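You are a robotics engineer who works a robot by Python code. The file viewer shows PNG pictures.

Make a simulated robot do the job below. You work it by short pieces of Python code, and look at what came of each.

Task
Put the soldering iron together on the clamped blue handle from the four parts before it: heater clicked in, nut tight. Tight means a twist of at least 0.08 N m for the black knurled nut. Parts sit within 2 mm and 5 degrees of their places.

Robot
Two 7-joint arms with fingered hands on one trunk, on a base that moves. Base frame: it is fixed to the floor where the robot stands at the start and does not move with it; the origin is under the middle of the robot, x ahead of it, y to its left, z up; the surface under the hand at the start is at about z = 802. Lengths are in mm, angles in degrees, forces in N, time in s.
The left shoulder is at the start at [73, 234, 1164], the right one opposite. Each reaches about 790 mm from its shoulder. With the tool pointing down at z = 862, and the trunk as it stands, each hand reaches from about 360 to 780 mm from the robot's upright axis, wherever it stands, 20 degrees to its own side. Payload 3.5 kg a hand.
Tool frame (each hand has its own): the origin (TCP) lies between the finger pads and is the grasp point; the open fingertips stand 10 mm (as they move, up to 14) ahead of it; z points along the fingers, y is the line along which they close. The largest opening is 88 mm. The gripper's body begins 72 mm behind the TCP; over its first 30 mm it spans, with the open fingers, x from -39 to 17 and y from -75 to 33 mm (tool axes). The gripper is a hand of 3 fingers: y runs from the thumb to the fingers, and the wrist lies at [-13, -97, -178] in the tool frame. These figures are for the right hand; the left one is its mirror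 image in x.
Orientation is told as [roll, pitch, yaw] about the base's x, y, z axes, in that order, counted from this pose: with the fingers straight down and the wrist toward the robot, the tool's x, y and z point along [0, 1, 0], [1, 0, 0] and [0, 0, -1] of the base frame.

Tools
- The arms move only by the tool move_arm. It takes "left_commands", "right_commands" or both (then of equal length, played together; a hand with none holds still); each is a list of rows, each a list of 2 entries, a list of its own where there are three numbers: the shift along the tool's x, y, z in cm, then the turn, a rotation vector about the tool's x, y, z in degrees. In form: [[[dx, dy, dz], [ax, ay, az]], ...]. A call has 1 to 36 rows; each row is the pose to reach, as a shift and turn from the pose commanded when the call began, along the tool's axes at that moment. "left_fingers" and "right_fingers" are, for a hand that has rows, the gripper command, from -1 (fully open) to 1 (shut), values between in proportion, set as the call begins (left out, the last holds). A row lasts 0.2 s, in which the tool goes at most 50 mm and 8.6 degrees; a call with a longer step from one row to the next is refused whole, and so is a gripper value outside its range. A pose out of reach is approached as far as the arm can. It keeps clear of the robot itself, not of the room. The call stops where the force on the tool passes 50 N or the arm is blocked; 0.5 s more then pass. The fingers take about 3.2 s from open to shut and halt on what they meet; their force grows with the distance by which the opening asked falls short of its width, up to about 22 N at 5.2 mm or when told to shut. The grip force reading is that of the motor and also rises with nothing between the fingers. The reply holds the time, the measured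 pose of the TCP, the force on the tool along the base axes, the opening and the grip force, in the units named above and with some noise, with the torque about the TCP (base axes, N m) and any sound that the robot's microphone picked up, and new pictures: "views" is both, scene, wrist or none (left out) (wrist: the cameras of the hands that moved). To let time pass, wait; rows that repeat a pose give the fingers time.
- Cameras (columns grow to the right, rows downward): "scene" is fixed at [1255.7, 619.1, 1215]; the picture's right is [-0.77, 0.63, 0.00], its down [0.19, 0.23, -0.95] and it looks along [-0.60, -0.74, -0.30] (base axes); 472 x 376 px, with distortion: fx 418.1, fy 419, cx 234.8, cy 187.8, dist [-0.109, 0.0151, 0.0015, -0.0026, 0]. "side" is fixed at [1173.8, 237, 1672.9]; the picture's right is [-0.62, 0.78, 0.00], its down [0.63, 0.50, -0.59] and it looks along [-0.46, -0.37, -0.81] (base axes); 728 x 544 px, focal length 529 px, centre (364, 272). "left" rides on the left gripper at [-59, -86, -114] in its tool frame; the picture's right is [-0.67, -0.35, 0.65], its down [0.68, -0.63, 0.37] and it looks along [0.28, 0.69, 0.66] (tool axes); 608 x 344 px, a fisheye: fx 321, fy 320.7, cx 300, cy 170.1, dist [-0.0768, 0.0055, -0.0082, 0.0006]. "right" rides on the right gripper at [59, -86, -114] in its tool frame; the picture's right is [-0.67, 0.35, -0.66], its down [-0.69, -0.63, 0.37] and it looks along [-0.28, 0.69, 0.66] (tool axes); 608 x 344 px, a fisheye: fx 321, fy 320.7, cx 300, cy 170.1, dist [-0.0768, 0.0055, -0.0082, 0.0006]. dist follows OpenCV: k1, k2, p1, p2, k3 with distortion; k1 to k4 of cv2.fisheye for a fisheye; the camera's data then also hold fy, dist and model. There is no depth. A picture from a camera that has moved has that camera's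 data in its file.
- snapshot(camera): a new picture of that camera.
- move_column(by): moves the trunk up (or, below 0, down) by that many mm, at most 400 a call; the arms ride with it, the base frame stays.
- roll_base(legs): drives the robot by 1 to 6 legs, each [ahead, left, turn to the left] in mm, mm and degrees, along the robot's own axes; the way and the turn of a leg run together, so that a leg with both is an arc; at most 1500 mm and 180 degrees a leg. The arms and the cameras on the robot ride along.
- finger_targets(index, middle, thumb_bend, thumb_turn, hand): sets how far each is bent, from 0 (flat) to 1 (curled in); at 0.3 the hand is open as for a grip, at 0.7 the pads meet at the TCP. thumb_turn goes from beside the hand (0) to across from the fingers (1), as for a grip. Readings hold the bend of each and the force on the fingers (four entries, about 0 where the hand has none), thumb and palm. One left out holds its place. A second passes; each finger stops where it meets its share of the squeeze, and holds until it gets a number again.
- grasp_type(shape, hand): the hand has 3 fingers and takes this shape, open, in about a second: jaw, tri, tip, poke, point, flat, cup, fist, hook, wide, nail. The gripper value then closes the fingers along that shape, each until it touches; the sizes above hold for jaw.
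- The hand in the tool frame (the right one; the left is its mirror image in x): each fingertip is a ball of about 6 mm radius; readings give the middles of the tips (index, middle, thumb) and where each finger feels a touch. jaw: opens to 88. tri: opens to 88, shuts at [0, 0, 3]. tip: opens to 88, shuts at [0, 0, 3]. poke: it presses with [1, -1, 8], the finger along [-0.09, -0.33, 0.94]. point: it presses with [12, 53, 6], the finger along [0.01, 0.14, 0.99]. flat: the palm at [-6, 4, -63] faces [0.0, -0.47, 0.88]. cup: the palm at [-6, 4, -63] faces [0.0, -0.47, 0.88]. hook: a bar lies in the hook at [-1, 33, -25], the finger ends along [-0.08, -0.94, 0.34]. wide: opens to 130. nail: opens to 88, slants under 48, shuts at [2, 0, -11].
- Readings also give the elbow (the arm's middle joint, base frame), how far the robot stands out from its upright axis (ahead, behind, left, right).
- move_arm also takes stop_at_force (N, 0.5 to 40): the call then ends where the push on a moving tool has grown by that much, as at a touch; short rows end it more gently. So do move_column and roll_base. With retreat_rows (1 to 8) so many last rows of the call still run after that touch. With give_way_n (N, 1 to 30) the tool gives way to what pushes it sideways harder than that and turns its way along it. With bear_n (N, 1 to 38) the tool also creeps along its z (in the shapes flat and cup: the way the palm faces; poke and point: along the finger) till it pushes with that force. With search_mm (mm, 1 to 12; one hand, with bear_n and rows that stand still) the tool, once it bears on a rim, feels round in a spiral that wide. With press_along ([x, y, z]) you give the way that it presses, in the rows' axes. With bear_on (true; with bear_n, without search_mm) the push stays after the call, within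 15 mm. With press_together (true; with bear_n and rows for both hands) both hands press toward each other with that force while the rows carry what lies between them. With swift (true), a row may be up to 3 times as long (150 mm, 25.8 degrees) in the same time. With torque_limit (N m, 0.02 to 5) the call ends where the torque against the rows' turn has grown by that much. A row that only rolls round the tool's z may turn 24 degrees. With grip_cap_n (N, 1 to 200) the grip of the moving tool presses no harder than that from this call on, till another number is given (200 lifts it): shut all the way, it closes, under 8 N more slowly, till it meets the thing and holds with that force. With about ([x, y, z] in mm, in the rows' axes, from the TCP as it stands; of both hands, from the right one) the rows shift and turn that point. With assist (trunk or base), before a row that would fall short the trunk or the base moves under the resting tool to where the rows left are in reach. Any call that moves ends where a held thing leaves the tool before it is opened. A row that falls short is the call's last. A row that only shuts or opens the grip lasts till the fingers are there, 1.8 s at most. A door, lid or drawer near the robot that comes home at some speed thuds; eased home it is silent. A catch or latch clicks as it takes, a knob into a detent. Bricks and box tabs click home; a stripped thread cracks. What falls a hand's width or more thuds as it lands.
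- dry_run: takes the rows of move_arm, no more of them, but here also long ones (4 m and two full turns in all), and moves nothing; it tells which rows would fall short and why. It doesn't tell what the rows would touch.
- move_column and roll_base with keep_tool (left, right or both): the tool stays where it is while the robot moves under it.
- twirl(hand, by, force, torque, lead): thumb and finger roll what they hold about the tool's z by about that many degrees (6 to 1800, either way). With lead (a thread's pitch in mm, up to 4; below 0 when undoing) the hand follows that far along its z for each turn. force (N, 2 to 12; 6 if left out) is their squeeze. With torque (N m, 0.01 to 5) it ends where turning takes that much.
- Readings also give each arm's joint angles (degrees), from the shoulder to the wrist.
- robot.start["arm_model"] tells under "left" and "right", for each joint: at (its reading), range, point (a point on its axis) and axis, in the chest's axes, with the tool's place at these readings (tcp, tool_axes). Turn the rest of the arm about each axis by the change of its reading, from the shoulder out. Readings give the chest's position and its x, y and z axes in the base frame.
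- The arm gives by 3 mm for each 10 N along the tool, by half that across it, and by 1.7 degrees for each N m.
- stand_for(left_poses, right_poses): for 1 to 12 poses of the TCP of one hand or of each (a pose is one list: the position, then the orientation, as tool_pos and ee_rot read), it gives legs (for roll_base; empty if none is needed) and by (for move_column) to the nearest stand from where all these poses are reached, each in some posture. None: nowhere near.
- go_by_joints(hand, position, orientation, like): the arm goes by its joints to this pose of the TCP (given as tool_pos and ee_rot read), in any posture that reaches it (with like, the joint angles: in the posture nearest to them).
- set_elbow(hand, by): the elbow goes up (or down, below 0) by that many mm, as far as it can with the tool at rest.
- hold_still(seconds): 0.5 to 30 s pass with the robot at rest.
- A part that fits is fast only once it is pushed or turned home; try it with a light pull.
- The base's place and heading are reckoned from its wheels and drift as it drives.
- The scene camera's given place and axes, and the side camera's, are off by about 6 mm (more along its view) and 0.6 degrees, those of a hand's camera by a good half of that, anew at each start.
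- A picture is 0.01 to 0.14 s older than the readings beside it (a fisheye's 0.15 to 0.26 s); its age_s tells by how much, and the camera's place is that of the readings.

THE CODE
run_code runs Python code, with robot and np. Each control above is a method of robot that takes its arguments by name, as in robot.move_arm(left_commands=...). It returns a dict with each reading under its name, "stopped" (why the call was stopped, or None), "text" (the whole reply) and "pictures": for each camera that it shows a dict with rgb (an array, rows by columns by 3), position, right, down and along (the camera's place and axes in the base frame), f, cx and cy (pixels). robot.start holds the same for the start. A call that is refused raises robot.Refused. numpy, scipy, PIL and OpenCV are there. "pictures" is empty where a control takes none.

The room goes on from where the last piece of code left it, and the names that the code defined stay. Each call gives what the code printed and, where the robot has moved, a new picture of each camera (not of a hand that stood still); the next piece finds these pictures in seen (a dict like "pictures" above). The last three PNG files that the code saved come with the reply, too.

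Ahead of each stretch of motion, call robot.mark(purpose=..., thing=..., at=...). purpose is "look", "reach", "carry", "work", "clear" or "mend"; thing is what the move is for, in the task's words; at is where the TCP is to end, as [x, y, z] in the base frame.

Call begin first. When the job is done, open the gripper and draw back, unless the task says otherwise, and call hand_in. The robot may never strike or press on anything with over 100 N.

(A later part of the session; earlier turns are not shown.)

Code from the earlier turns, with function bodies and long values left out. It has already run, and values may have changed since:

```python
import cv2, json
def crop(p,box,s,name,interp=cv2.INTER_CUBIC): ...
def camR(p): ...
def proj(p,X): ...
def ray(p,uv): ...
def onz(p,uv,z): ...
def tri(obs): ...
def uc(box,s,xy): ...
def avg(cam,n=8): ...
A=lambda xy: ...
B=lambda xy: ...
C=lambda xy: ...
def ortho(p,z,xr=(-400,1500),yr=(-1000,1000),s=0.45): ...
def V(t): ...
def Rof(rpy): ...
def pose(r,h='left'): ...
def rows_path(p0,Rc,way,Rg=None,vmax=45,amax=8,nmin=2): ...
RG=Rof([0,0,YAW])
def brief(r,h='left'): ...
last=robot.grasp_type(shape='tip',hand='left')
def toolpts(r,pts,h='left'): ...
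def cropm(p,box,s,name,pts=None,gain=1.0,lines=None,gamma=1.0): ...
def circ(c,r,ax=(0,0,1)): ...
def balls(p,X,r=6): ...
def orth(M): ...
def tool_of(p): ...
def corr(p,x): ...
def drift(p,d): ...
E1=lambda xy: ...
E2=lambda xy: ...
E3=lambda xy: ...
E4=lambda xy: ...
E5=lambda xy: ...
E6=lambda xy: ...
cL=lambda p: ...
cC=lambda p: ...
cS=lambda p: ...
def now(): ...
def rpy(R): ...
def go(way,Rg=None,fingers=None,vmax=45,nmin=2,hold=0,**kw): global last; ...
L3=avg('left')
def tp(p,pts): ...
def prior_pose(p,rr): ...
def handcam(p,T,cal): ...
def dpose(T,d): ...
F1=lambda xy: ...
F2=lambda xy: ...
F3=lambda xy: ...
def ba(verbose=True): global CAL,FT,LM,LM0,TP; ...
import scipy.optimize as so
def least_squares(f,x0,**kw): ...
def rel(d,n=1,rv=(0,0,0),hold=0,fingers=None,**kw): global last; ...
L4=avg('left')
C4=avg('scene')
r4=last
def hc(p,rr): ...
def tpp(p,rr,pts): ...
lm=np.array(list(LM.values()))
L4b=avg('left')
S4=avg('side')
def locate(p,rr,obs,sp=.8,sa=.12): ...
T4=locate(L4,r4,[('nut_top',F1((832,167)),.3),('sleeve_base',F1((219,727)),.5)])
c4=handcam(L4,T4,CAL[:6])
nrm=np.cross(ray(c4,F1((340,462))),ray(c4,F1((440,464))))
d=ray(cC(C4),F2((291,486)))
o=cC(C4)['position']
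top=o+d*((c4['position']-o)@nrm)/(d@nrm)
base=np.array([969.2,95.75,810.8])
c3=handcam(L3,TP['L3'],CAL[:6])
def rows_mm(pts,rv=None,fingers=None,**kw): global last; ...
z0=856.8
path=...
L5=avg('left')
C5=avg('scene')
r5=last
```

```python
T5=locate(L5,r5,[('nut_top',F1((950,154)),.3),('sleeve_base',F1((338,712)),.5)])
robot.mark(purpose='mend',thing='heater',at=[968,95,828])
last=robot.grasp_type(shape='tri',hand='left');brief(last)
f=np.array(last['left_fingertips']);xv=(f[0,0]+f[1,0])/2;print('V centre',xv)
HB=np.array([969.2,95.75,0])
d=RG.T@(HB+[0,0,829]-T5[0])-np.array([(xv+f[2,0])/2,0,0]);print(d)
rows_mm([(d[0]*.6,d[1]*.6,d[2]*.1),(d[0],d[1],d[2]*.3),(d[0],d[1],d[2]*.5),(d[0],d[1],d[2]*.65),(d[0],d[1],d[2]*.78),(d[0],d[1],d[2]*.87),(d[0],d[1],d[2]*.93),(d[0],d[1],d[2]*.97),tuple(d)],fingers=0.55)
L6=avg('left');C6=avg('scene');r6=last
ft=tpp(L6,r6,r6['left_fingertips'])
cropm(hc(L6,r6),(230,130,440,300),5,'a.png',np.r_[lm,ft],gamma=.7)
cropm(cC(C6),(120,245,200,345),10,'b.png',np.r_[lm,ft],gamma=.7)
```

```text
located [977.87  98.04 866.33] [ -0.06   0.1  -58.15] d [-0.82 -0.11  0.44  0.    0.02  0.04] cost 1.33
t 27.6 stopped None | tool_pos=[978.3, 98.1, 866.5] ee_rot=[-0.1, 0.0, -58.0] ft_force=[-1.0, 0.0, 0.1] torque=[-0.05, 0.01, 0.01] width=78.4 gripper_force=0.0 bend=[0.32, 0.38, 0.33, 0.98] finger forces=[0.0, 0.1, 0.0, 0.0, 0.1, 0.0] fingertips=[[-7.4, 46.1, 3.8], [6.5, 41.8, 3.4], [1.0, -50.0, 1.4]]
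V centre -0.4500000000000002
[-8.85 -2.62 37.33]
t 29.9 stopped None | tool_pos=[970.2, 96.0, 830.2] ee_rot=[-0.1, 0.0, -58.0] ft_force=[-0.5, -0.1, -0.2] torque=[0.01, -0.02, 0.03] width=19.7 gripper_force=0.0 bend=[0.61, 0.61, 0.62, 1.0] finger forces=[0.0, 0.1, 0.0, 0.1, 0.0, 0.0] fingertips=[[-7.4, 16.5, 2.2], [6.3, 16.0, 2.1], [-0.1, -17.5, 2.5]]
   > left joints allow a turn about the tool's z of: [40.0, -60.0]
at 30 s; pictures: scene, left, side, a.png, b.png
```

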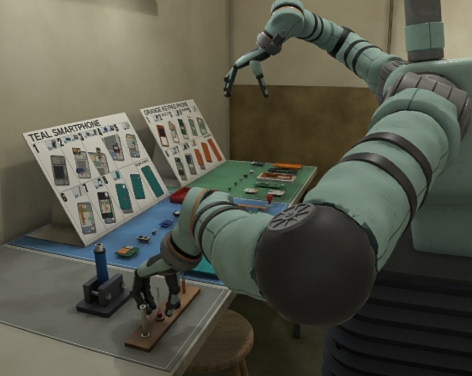

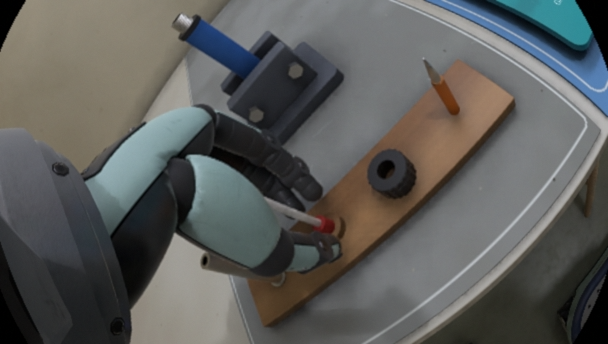

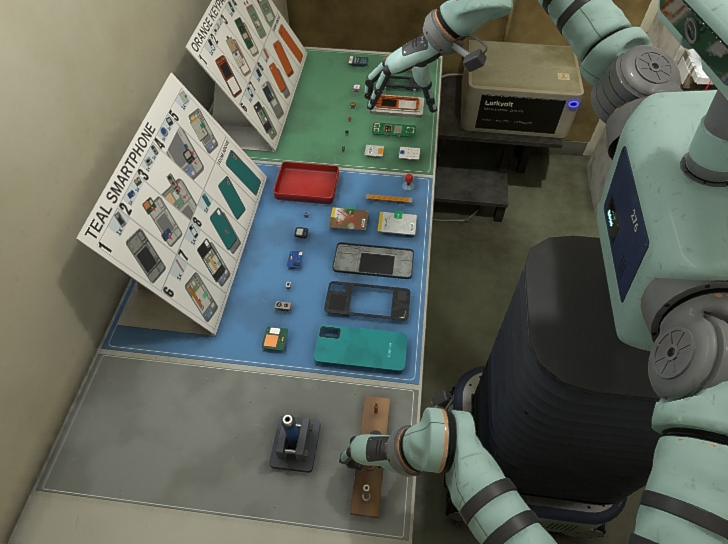

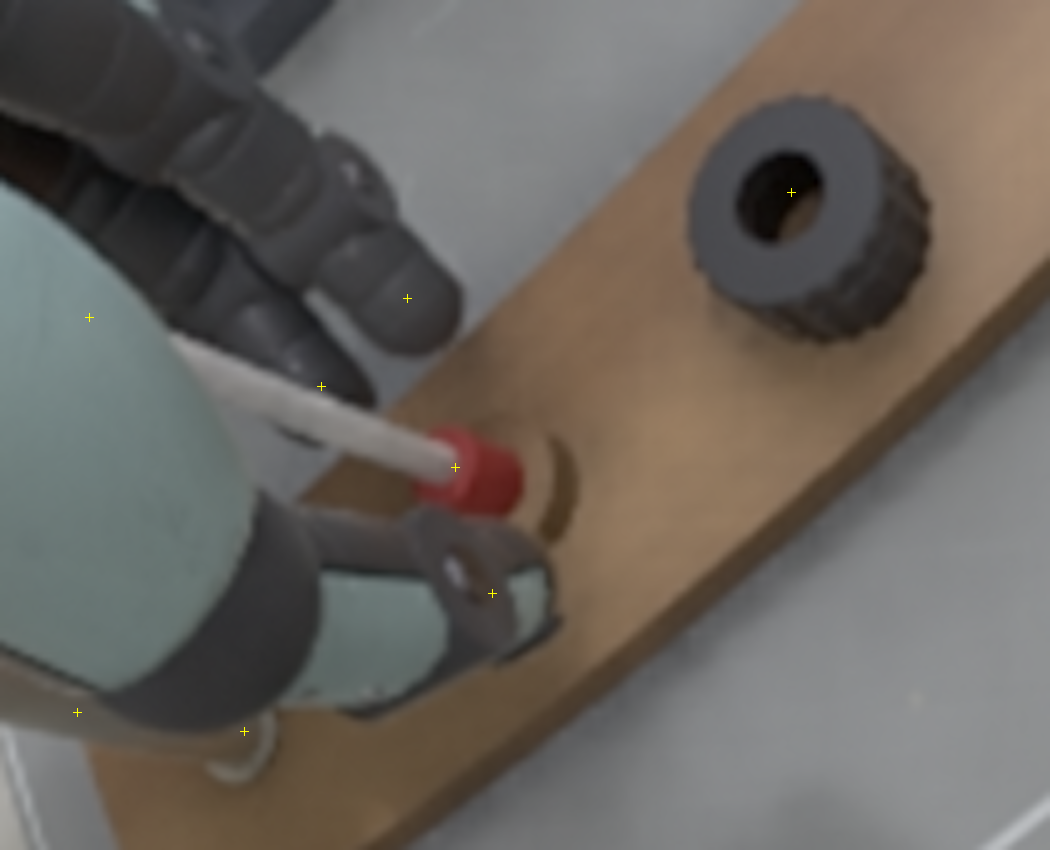

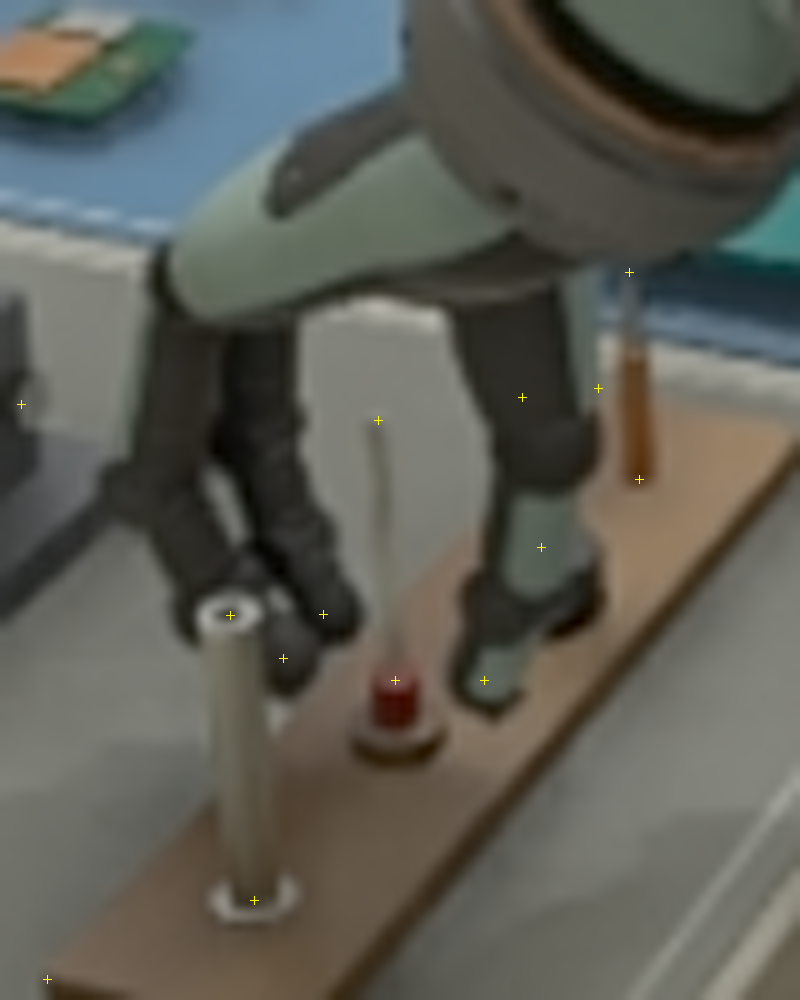

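```python
G1=lambda xy:uc((230,130),5,xy)
def blob(p,uv,rad=3,sign=1,chan=None):
    im=p['rgb'].astype(float);g=im.mean(2) if chan is None else im@np.array(chan,float);g=g*sign
    u=np.array(uv,float)
    for it in range(8):
        x0,y0=int(round(u[0])),int(round(u[1]));R=int(rad)+2
        yy,xx=np.mgrid[y0-R:y0+R+1,x0-R:x0+R+1];w=g[yy,xx];m=np.clip(rad+.5-np.hypot(xx-u[0],yy-u[1]),0,1)
        lo=np.median(w[(m>0)&(m<1)]);hi=w[m>0].max();ww=np.clip((w-lo)/(hi-lo)-.4,0,.3)*m
        u=np.array([(ww*xx).sum(),(ww*yy).sum()])/ww.sum()
    return u
tt=blob(L6,(423,58.5),2.5,chan=(0,0,1));print(tt)
T6=locate(L6,r6,[('nut_top',G1((780,196)),.3),('plug_top',G1((445,468)),.7),('tip_top',tt,.5)])
print('plug in tool',T6[1].T@(HB+[0,0,822.3]-T6[0]))
d=T6[1].T@(HB+[0,0,822.7]-T6[0])-np.array([-.3,.55,0]);print(d)
robot.mark(purpose='reach',thing='heater',at=[969.2,96.3,822.7])
rel(d,n=3,fingers=0.76)
L7=avg('left');C7=avg('scene');r7=last
ft=tpp(L7,r7,r7['left_fingertips'])
cropm(hc(L7,r7),(230,130,440,300),5,'a.png',np.r_[lm,ft],gamma=.7)
cropm(cC(C7),(120,245,200,345),10,'b.png',np.r_[lm,ft],gamma=.7)
cropm(hc(L7,r7),(150,0,530,140),3,'c.png',lm,gamma=.8)
```

```text
[422.95  57.63]
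located [969.15  95.65 829.21] [ -0.     0.05 -58.05] d [-0.96 -0.23 -0.45  0.   -0.03 -0.01] cost 1.29
plug in tool [ 0.1  -0.05  6.91]
[ 0.4  -0.6   6.51]
t 30.9 stopped None | tool_pos=[968.9, 97.8, 822.7] ee_rot=[-0.1, 0.0, -58.0] ft_force=[-0.6, 0.7, 0.0] torque=[0.0, -0.01, -0.04] width=12.8 gripper_force=11.9 bend=[0.69, 0.67, 0.65, 1.0] finger forces=[1.5, 2.3, 0.0, 0.0, 3.9, 0.0] fingertips=[[-6.9, 9.3, 1.4], [6.7, 10.8, 2.2], [-0.4, -6.1, -0.4]]
   > left_touch: [[-2.6, 5.4, 1.5], [3.6, 9.0, 8.0], [0.6, -2.9, 3.9]]
   > left joints allow a turn about the tool's z of: [40.0, -60.0]
at 31 s; pictures: scene, left, side, a.png, b.png, c.png
```

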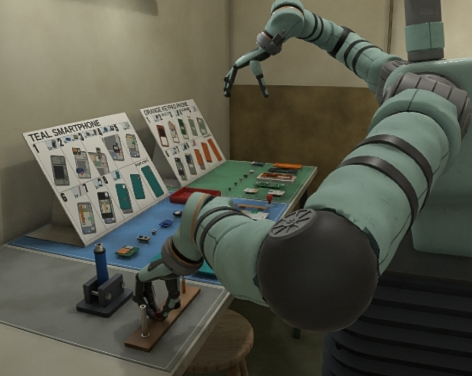

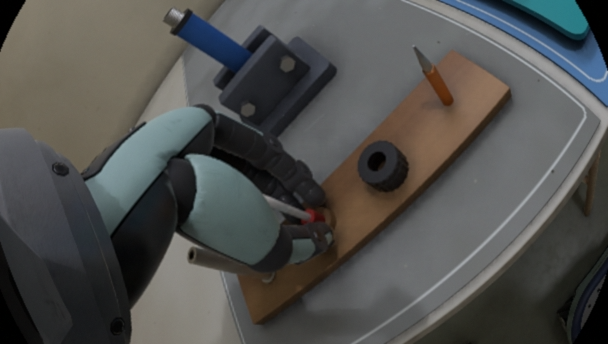

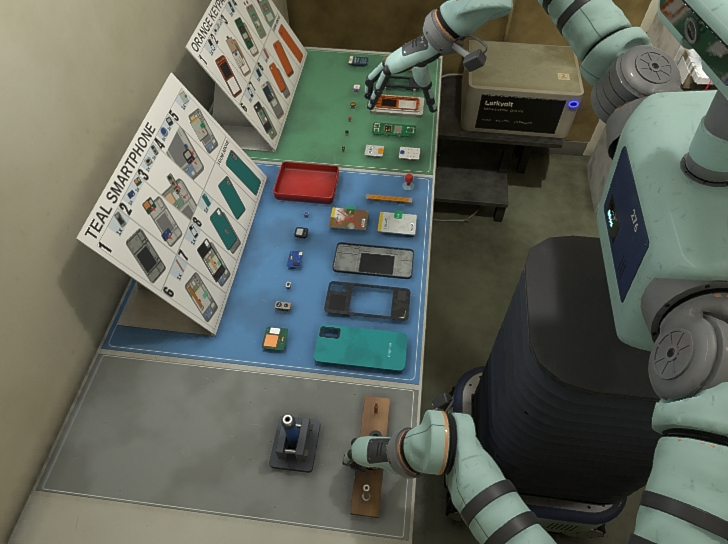

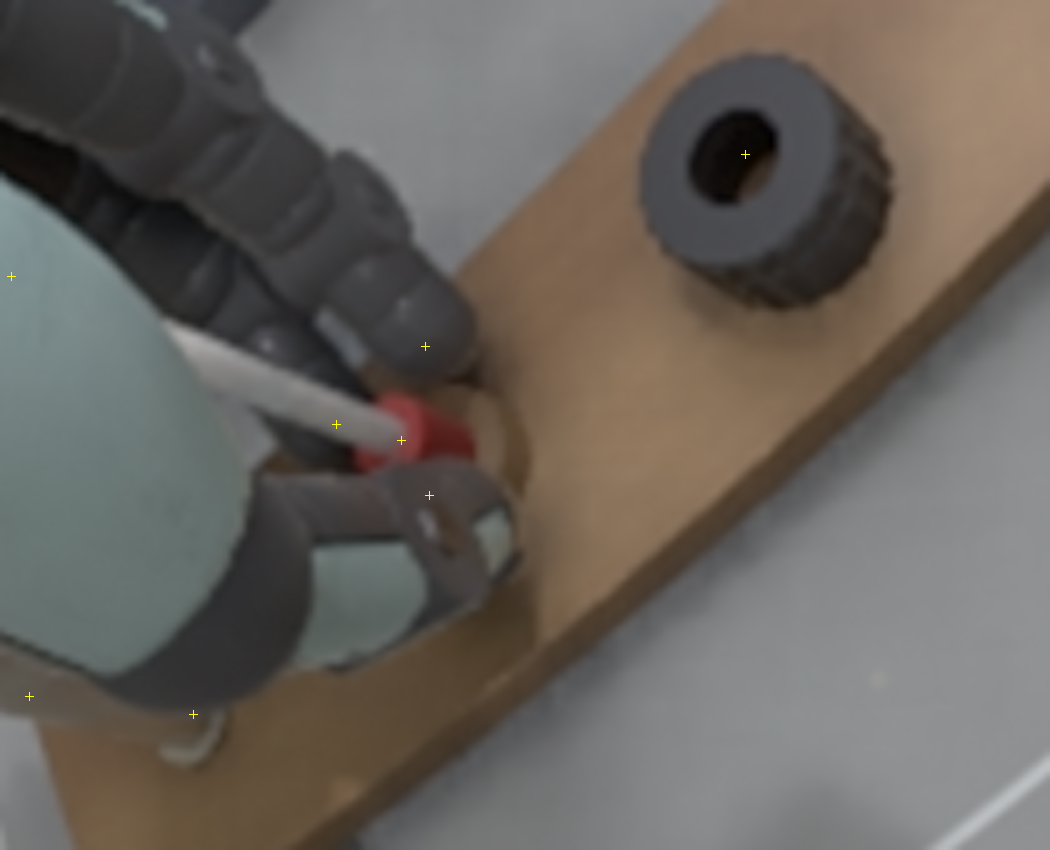

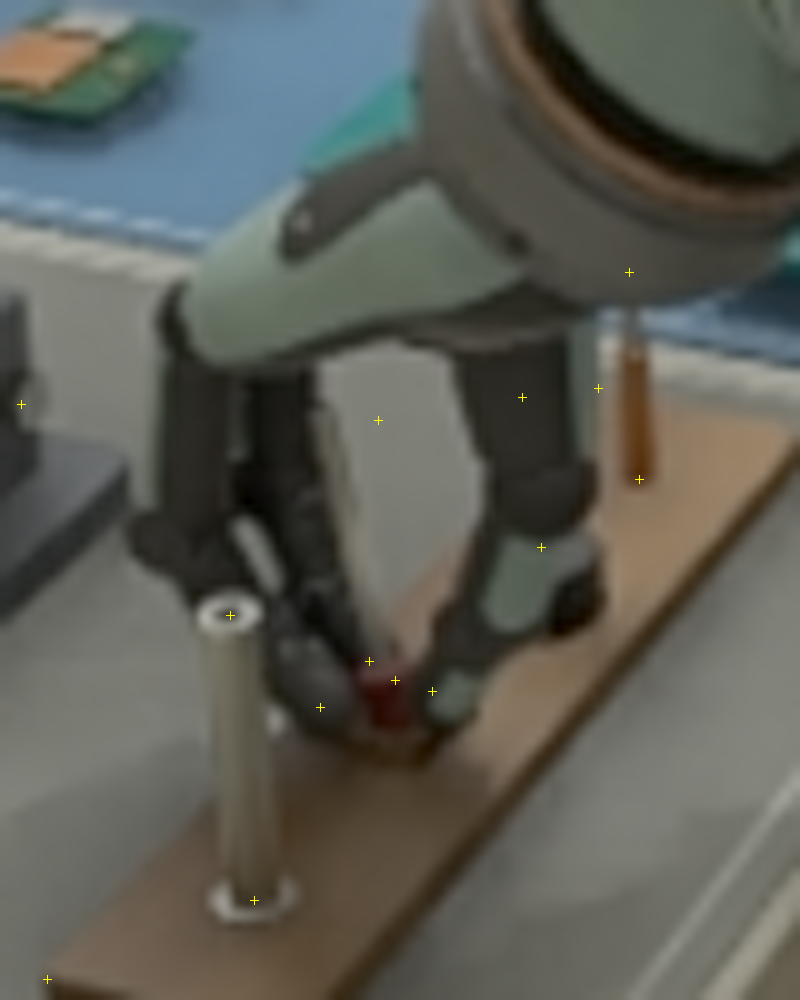

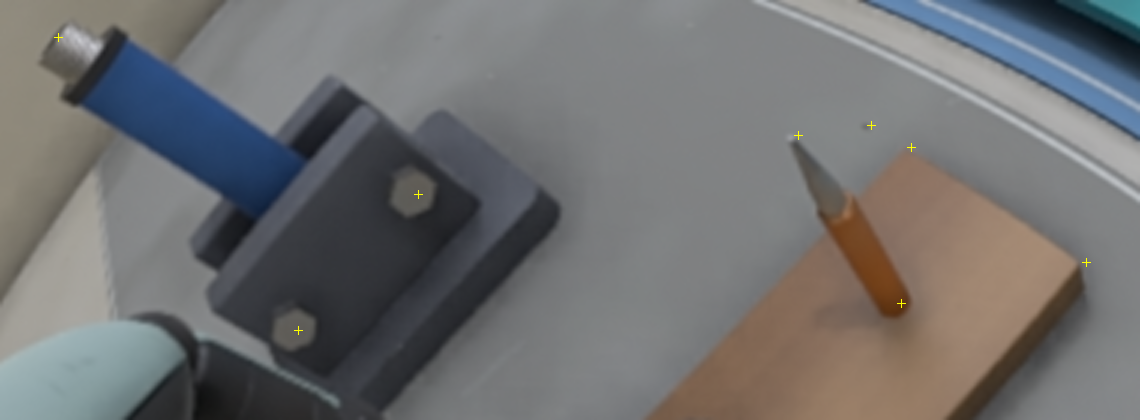

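```python
L7=avg('left');C7=avg('scene')
print(robot.snapshot(camera='left')['text'])
cropm(hc(L7,r7),(230,130,440,300),5,'a.png',None,gamma=.7)
cropm(cC(C7),(120,265,200,345),12,'b.png',lm,gamma=.6)
print(r7['text'])
```

```text
taken
time_s: 30.9
left_tool_pos: [968.9, 97.8, 822.7]
left_ee_rot: [-0.1, 0.0, -58.0]
left_ft_force: [-0.6, 0.7, 0.0]
left_torque: [0.0, -0.01, -0.04]
left_width: 12.8
left_gripper_force: 11.9
left_shape: tri
left_bend: [0.69, 0.67, 0.65, 1.0]
left_finger forces: [1.5, 2.3, 0.0, 0.0, 3.9, 0.0]
left_fingertips: [[-6.9, 9.3, 1.4], [6.7, 10.8, 2.2], [-0.4, -6.1, -0.4]]
left_touch: [[-2.6, 5.4, 1.5], [3.6, 9.0, 8.0], [0.6, -2.9, 3.9]]
left_joint angles: [25.5, 75.0, -41.4, 127.3, 49.8, -71.8, 86.2]
left_elbow: [1010.3, 456.4, 1065.2]
right_tool_pos: [571.7, -161.1, 1141.8]
right_ee_rot: [0.1, 0.2, -58.1]
right_ft_force: [0.1, 0.7, -0.6]
right_torque: [-0.01, 0.04, 0.01]
right_width: 87.9
right_gripper_force: 0.0
right_shape: jaw
right_bend: [0.3, 0.3, 0.3, 0.97]
right_finger forces: [0.0, 0.0, 0.1, 0.0, 0.0, 0.1]
right_fingertips: [[5.1, 48.3, 2.1], [-8.6, 49.9, 2.9], [1.2, -50.8, 1.4]]
right_joint angles: [105.7, 80.1, -64.2, 128.6, -128.6, 104.1, -138.3]
right_elbow: [230.4, -140.8, 1275.6]
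left joints allow a turn about the tool's z of: [40.0, -60.0]
trunk travel left (down, up): [-228.0, 226.0]
robot x, y, heading: [494.9, 305.3, -58.2]
stands out: [500.0, 253.0, 588.0, 524.0]
chest position: [503.1, 293.6, 1151.4]
chest axes: [[0.5223, -0.8415, -0.138], [0.8496, 0.5274, -0.0004], [0.0732, -0.117, 0.9904]]
at 31 s; pictures: a.png, b.png
```

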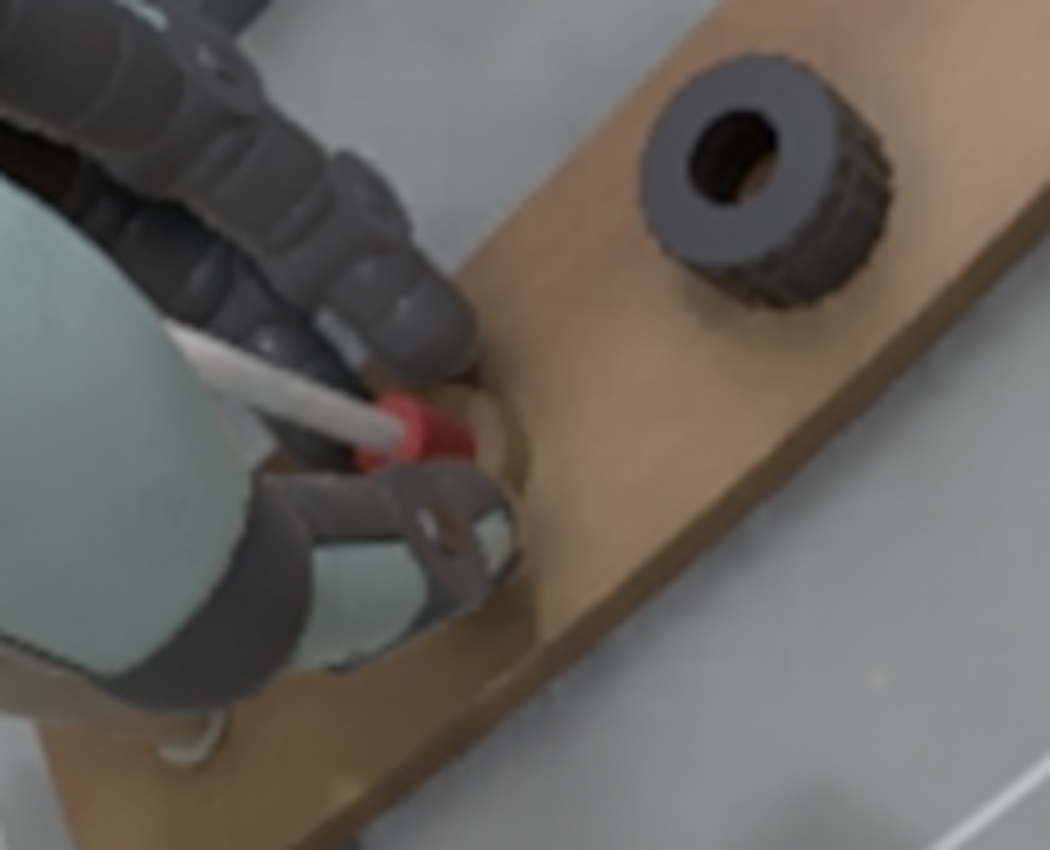

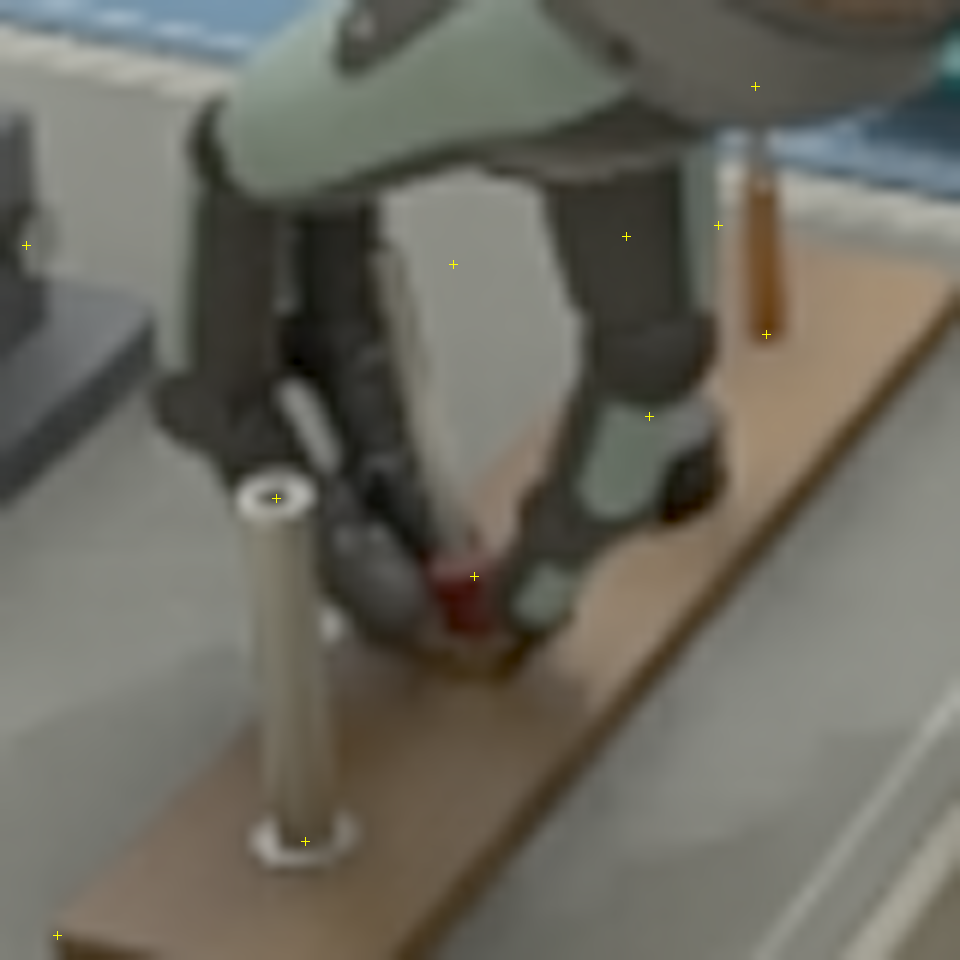

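```python
last=robot.hold_still(seconds=0.5);brief(last)
L8=avg('left');C8=avg('scene');r8=last
ft=tpp(L8,r8,r8['left_fingertips'])
cropm(hc(L8,r8),(230,130,440,300),5,'a.png',ft,gamma=.7)
cropm(cC(C8),(120,265,200,345),12,'b.png',np.r_[lm,ft],gamma=.6)
```

```text
t 31.4 stopped None | tool_pos=[968.7, 97.6, 823.2] ee_rot=[-0.2, 0.1, -58.1] ft_force=[-0.1, -1.1, 0.3] torque=[0.01, 0.0, -0.01] width=11.9 gripper_force=7.5 bend=[0.7, 0.67, 0.65, 1.0] finger forces=[1.5, 2.5, 0.0, 0.0, 4.2, 0.0] fingertips=[[-7.3, 8.1, 1.7], [8.2, 10.9, 2.7], [0.0, -4.8, 0.6]]
   > left_mean force: [0.41, -0.37, 0.99]
   > left_touch: [[-2.9, 6.5, 0.5], [3.7, 7.3, 7.1], [0.2, 0.6, 2.5]]
at 31 s; pictures: scene, side, a.png, b.png
```

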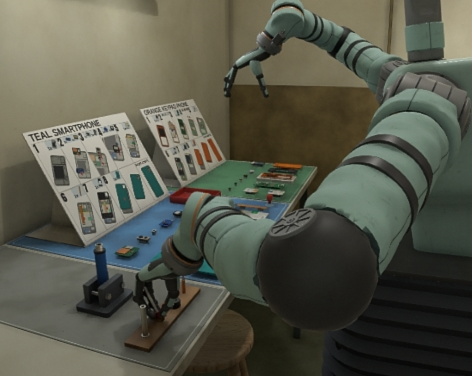

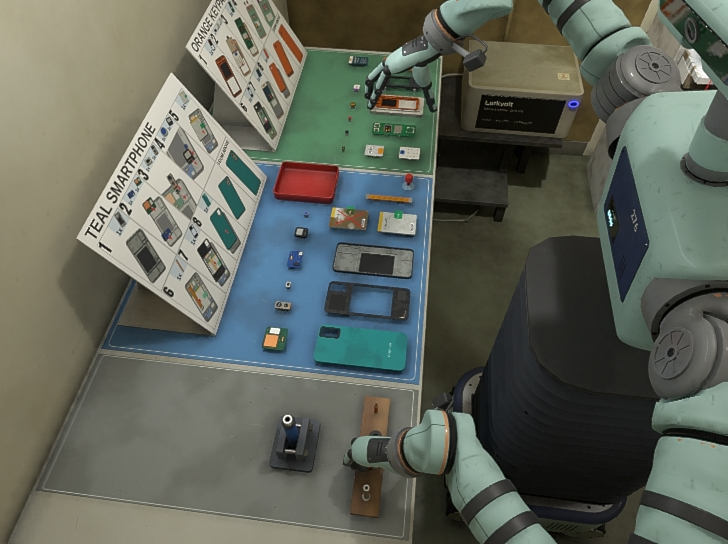

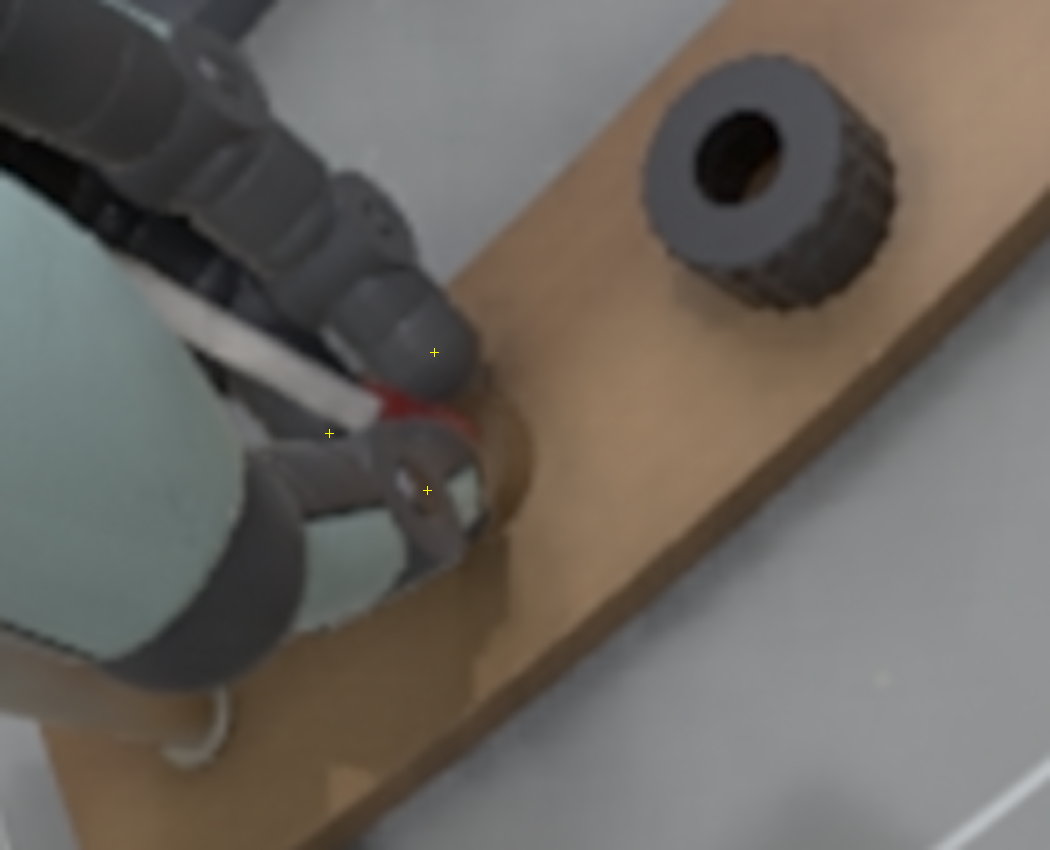

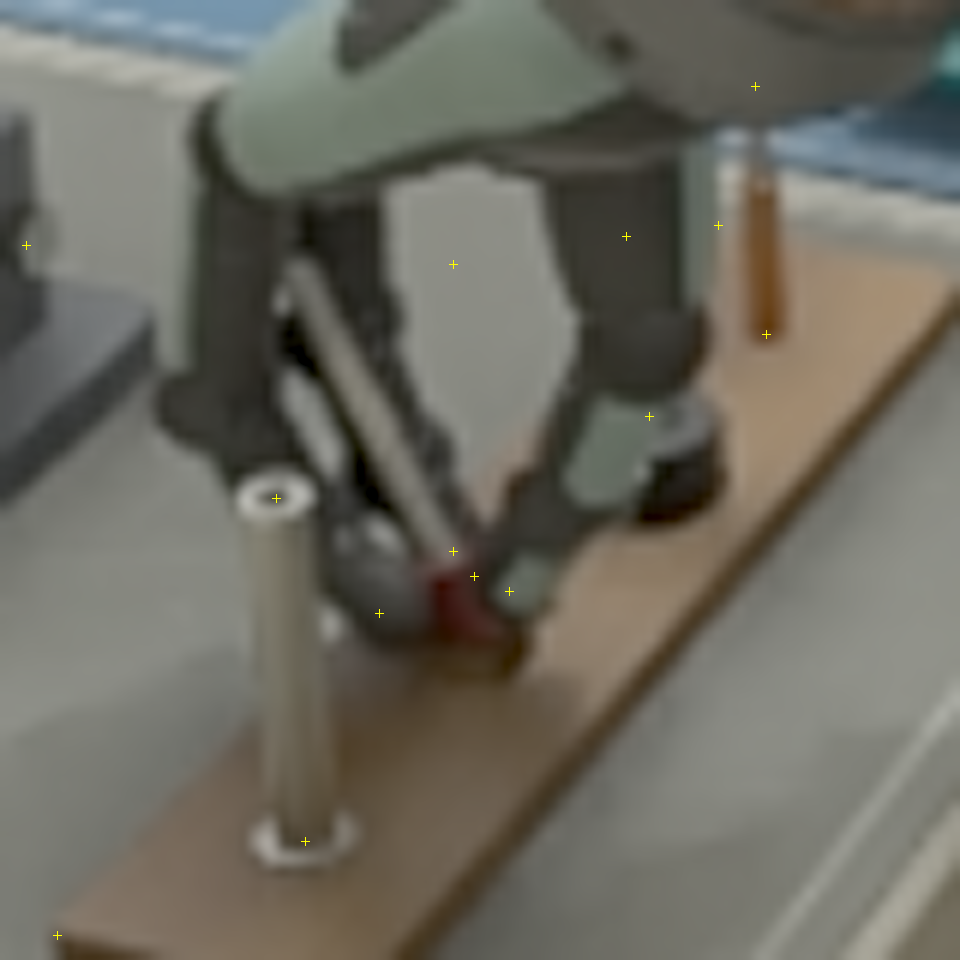

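```python
robot.mark(purpose='mend',thing='heater',at=[969,96.5,845])
rows_mm([(0,0,0),(0,0,-.5),(0,0,-2),(0,-1.5,-2.5),(0,-2.8,-3),(0,-4.2,-7),(0,-5.3,-12),(0,-4,-17),(0,-1.5,-21),(0,.3,-22)],fingers=0.65)
import time
def settle(t=0.8): time.sleep(t)
settle(2)
L9=avg('left');C9=avg('scene');r9=last
ft=tpp(L9,r9,r9['left_fingertips'])
cropm(hc(L9,r9),(230,130,440,300),5,'a.png',np.r_[lm,ft],gamma=.7)
cropm(cC(C9),(120,255,200,335),12,'b.png',np.r_[lm,ft],gamma=.6)
```

```text
t 34.3 stopped None | tool_pos=[968.6, 95.0, 843.6] ee_rot=[-0.1, 0.1, -58.0] ft_force=[0.5, 1.4, 0.1] torque=[0.04, 0.02, 0.01] width=16.4 gripper_force=0.0 bend=[0.63, 0.64, 0.62, 1.0] finger forces=[0.0, 0.0, 0.1, 0.1, 0.0, 0.1] fingertips=[[-6.7, 14.0, 2.8], [7.9, 12.6, 2.6], [-0.1, -14.6, 2.2]]
   > left joints allow a turn about the tool's z of: [290.0, -50.0]
at 34 s; pictures: scene, left, side, a.png, b.png
```

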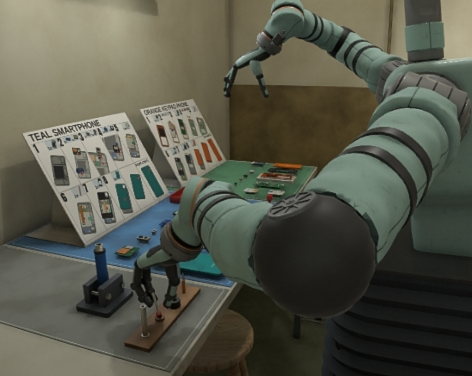

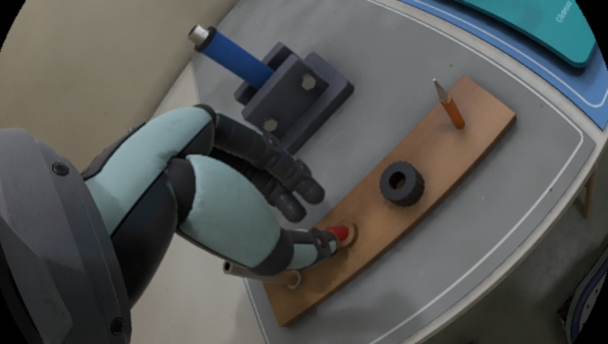

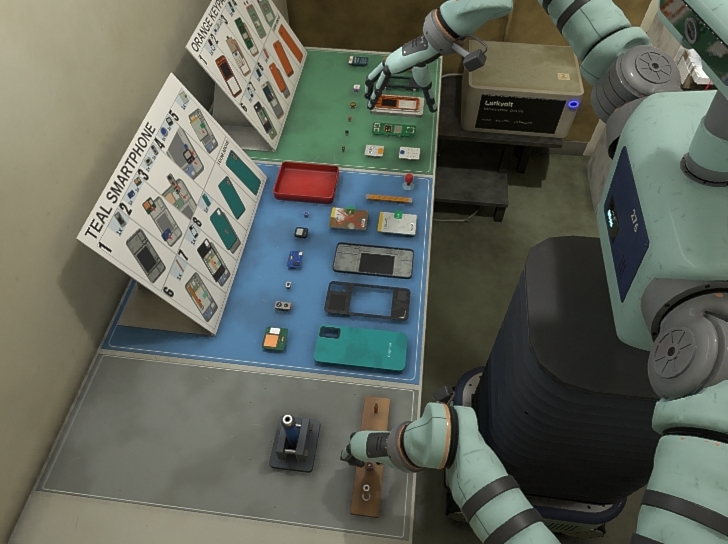

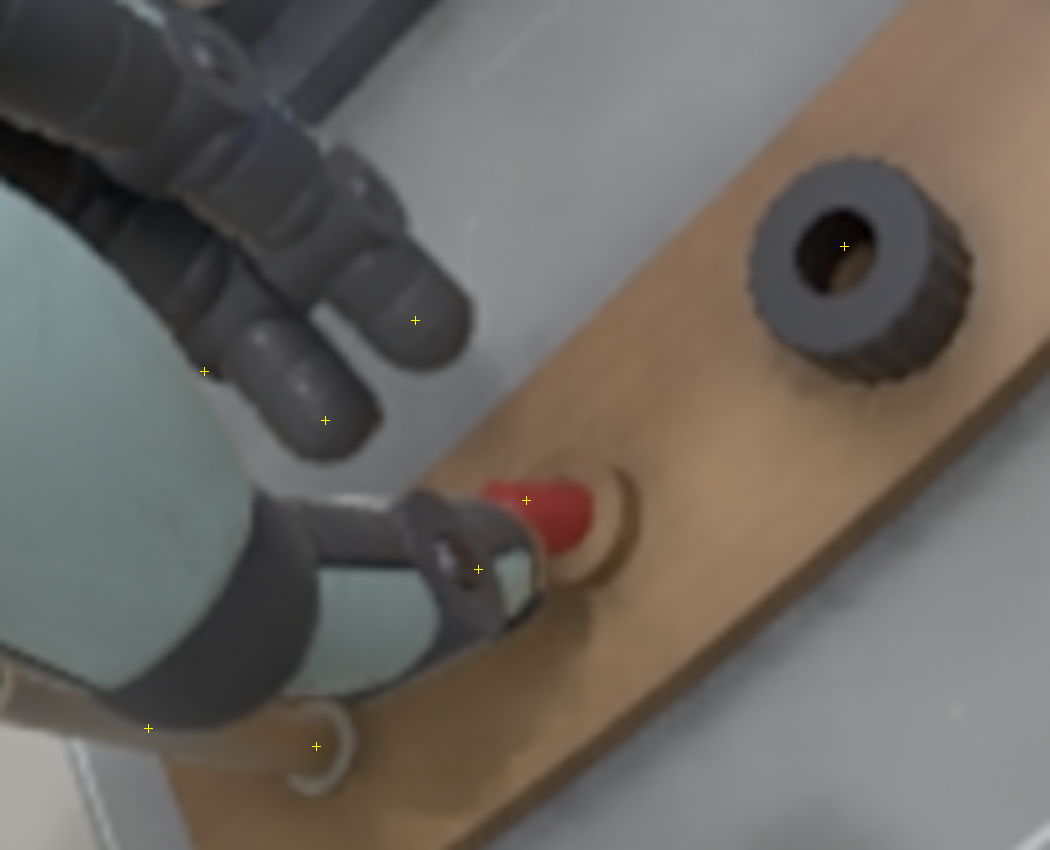

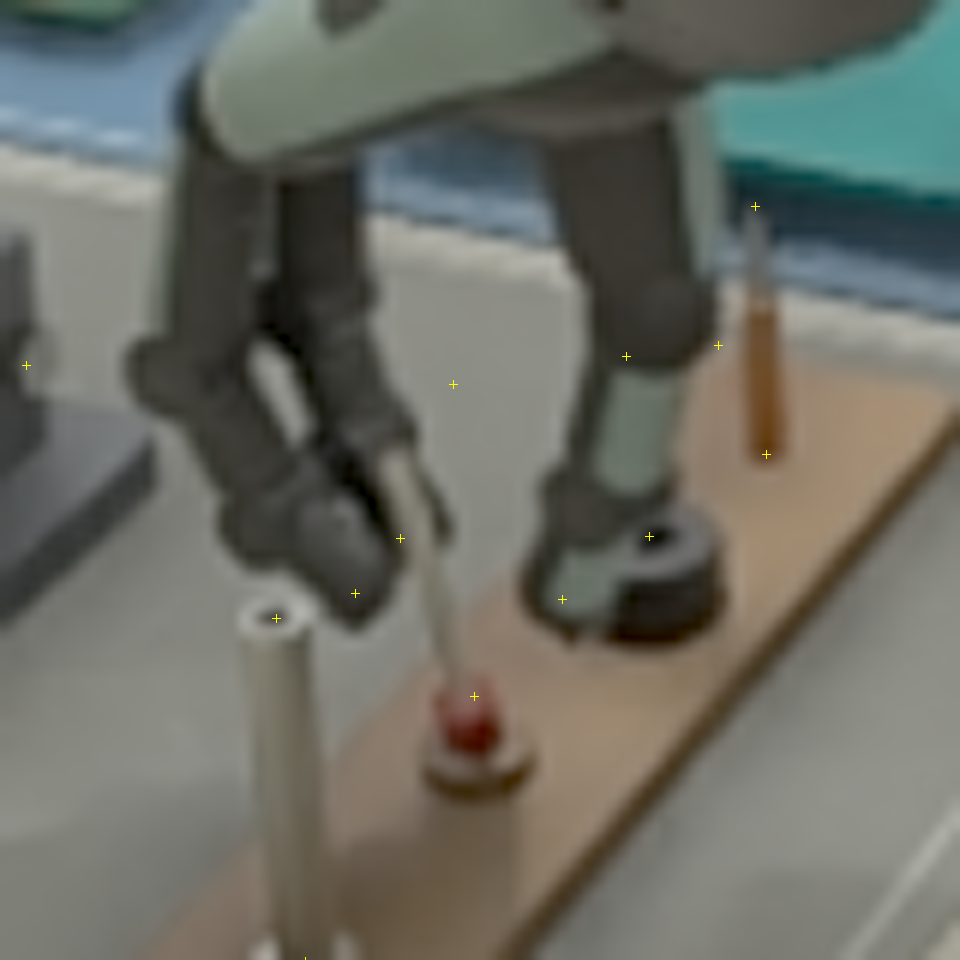

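```python
tt=blob(L9,(434.5,80),2.5,chan=(0,0,1));print(tt)
T9=locate(L9,r9,[('nut_top',G1((835,252)),.3),('sleeve_base',G1((312,747)),.6),('tip_top',tt,.5)])
c9=handcam(L9,T9,CAL[:6])
d=ray(cC(C9),uc((120,255),12,(396,457)));o=cC(C9)['position'];base=np.array([968.9,95.6,811.3])
ts=np.arange(660,720,.05);X=o+np.outer(ts,d);top=X[np.argmin(abs(np.linalg.norm(X-base,axis=1)-61.4))]
print(top,T9[1].T@(top-base))
for z in [830,835,841]:
    X=base+(top-base)*(z-base[2])/(top[2]-base[2]);print(z,T9[1].T@(X-T9[0]))
print('ring',T9[1].T@(HB+[0,0,814]-T9[0]))
cropm(c9,(260,190,380,280),9,'a.png',None,lines=[np.array([base+(top-base)*f for f in np.linspace(0,1,10)]),circ(HB+[0,0,814.3],7.8),circ(HB+[0,0,810],7.8)],gamma=.7)
S9=avg('side');cropm(cS(S9),(335,430,405,510),11,'b.png',[top],gamma=.7)
```

```text
[433.5   78.99]
located [968.09  95.53 843.78] [ -0.     0.09 -58.04] d [-1.09 -0.23  0.2   0.01 -0.02 -0.01] cost 1.32
[983.14 105.91 870.13] [ 17.53  -1.3  -58.83]
830 [ 6.3   0.01 13.78]
835 [ 7.79 -0.1   8.78]
841 [ 9.58 -0.24  2.78]
ring [ 1.06  0.45 29.78]
at 34 s; pictures: a.png, b.png
```

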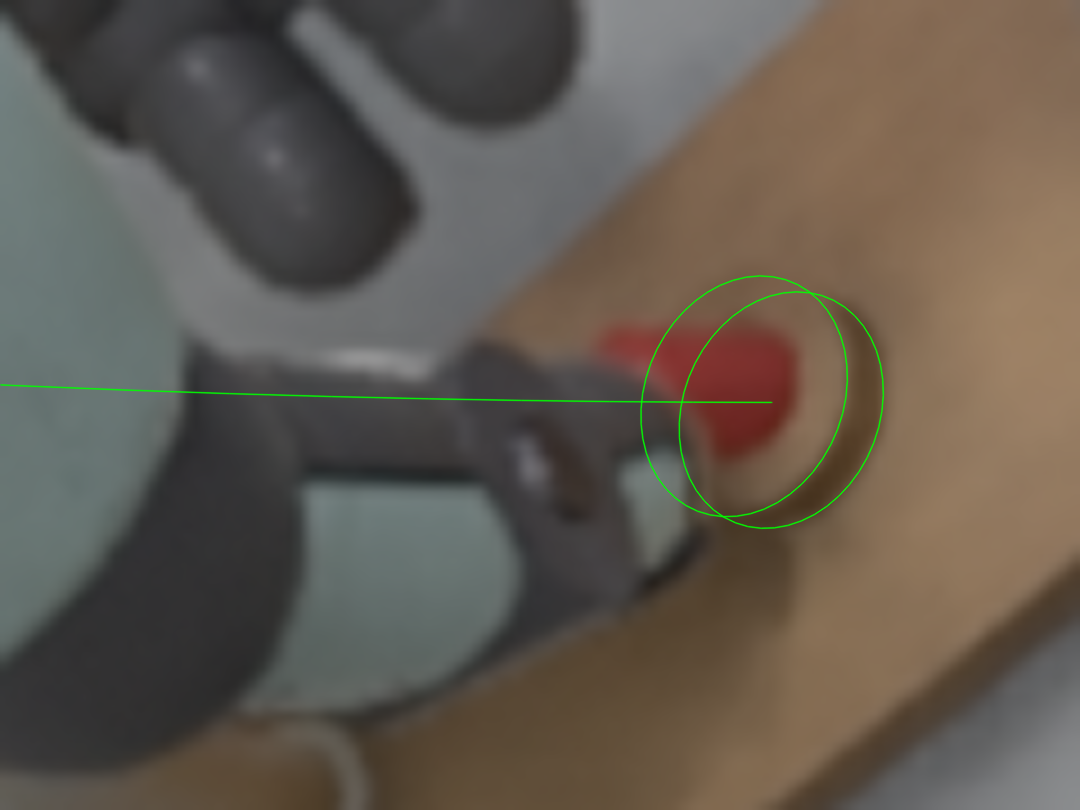

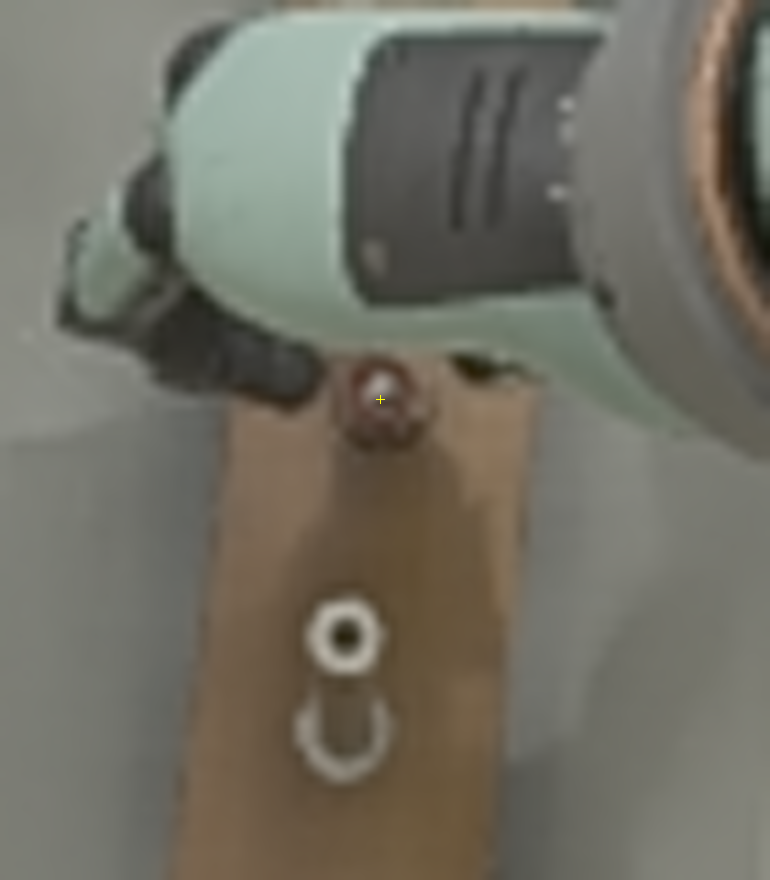

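```python
robot.mark(purpose='mend',thing='heater',at=[975,101,844])
rows_mm([(4,-.5,0),(7.5,-.9,0),(8.8,-1,0)],fingers=0.84,grip_cap_n=4)
last=robot.finger_targets(index=0.695,middle=0.695,thumb_bend=0.695,hand='left');brief(last)
def look(boxL=(230,130,440,300),sL=5,boxC=(120,255,200,335),sC=12,marks=True):
    global Lx,Cx,rx
    Lx=avg('left');Cx=avg('scene');rx=last;HIST.append((Lx,Cx,rx))
    ft=tpp(Lx,rx,rx['left_fingertips'])
    cropm(hc(Lx,rx),boxL,sL,'a.png',ft if marks else None,gamma=.7)
    cropm(cC(Cx),boxC,sC,'b.png',np.r_[lm,ft] if marks else None,gamma=.6)
HIST=[]
look()
```

```text
t 35.3 stopped None | tool_pos=[976.5, 102.5, 842.7] ee_rot=[-0.1, 0.1, -58.0] ft_force=[-0.2, 0.7, -0.2] torque=[0.0, -0.03, 0.01] width=10.5 gripper_force=1.4 bend=[0.66, 0.66, 0.65, 1.0] finger forces=[0.0, 0.0, 0.0, 0.1, 0.1, 0.1] fingertips=[[-6.9, 10.0, 3.2], [7.6, 10.6, 2.5], [0.0, -8.9, 1.9]]
   > left joints allow a turn about the tool's z of: [290.0, -50.0]
t 36.2 stopped None | tool_pos=[976.5, 102.6, 842.7] ee_rot=[-0.1, 0.1, -58.0] ft_force=[0.4, 0.2, -0.4] torque=[0.01, 0.01, 0.02] width=0.9 gripper_force=0.2 bend=[0.69, 0.7, 0.67, 1.0] finger forces=[0.0, 0.0, 0.0, 0.0, 0.0, 0.0] fingertips=[[-5.3, 7.0, 2.9], [8.5, 7.0, 2.7], [-0.4, -7.5, 2.8]]
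   > left_mean force: [-0.05, 0.04, 0.23]
at 36 s; pictures: scene, left, side, a.png, b.png
```

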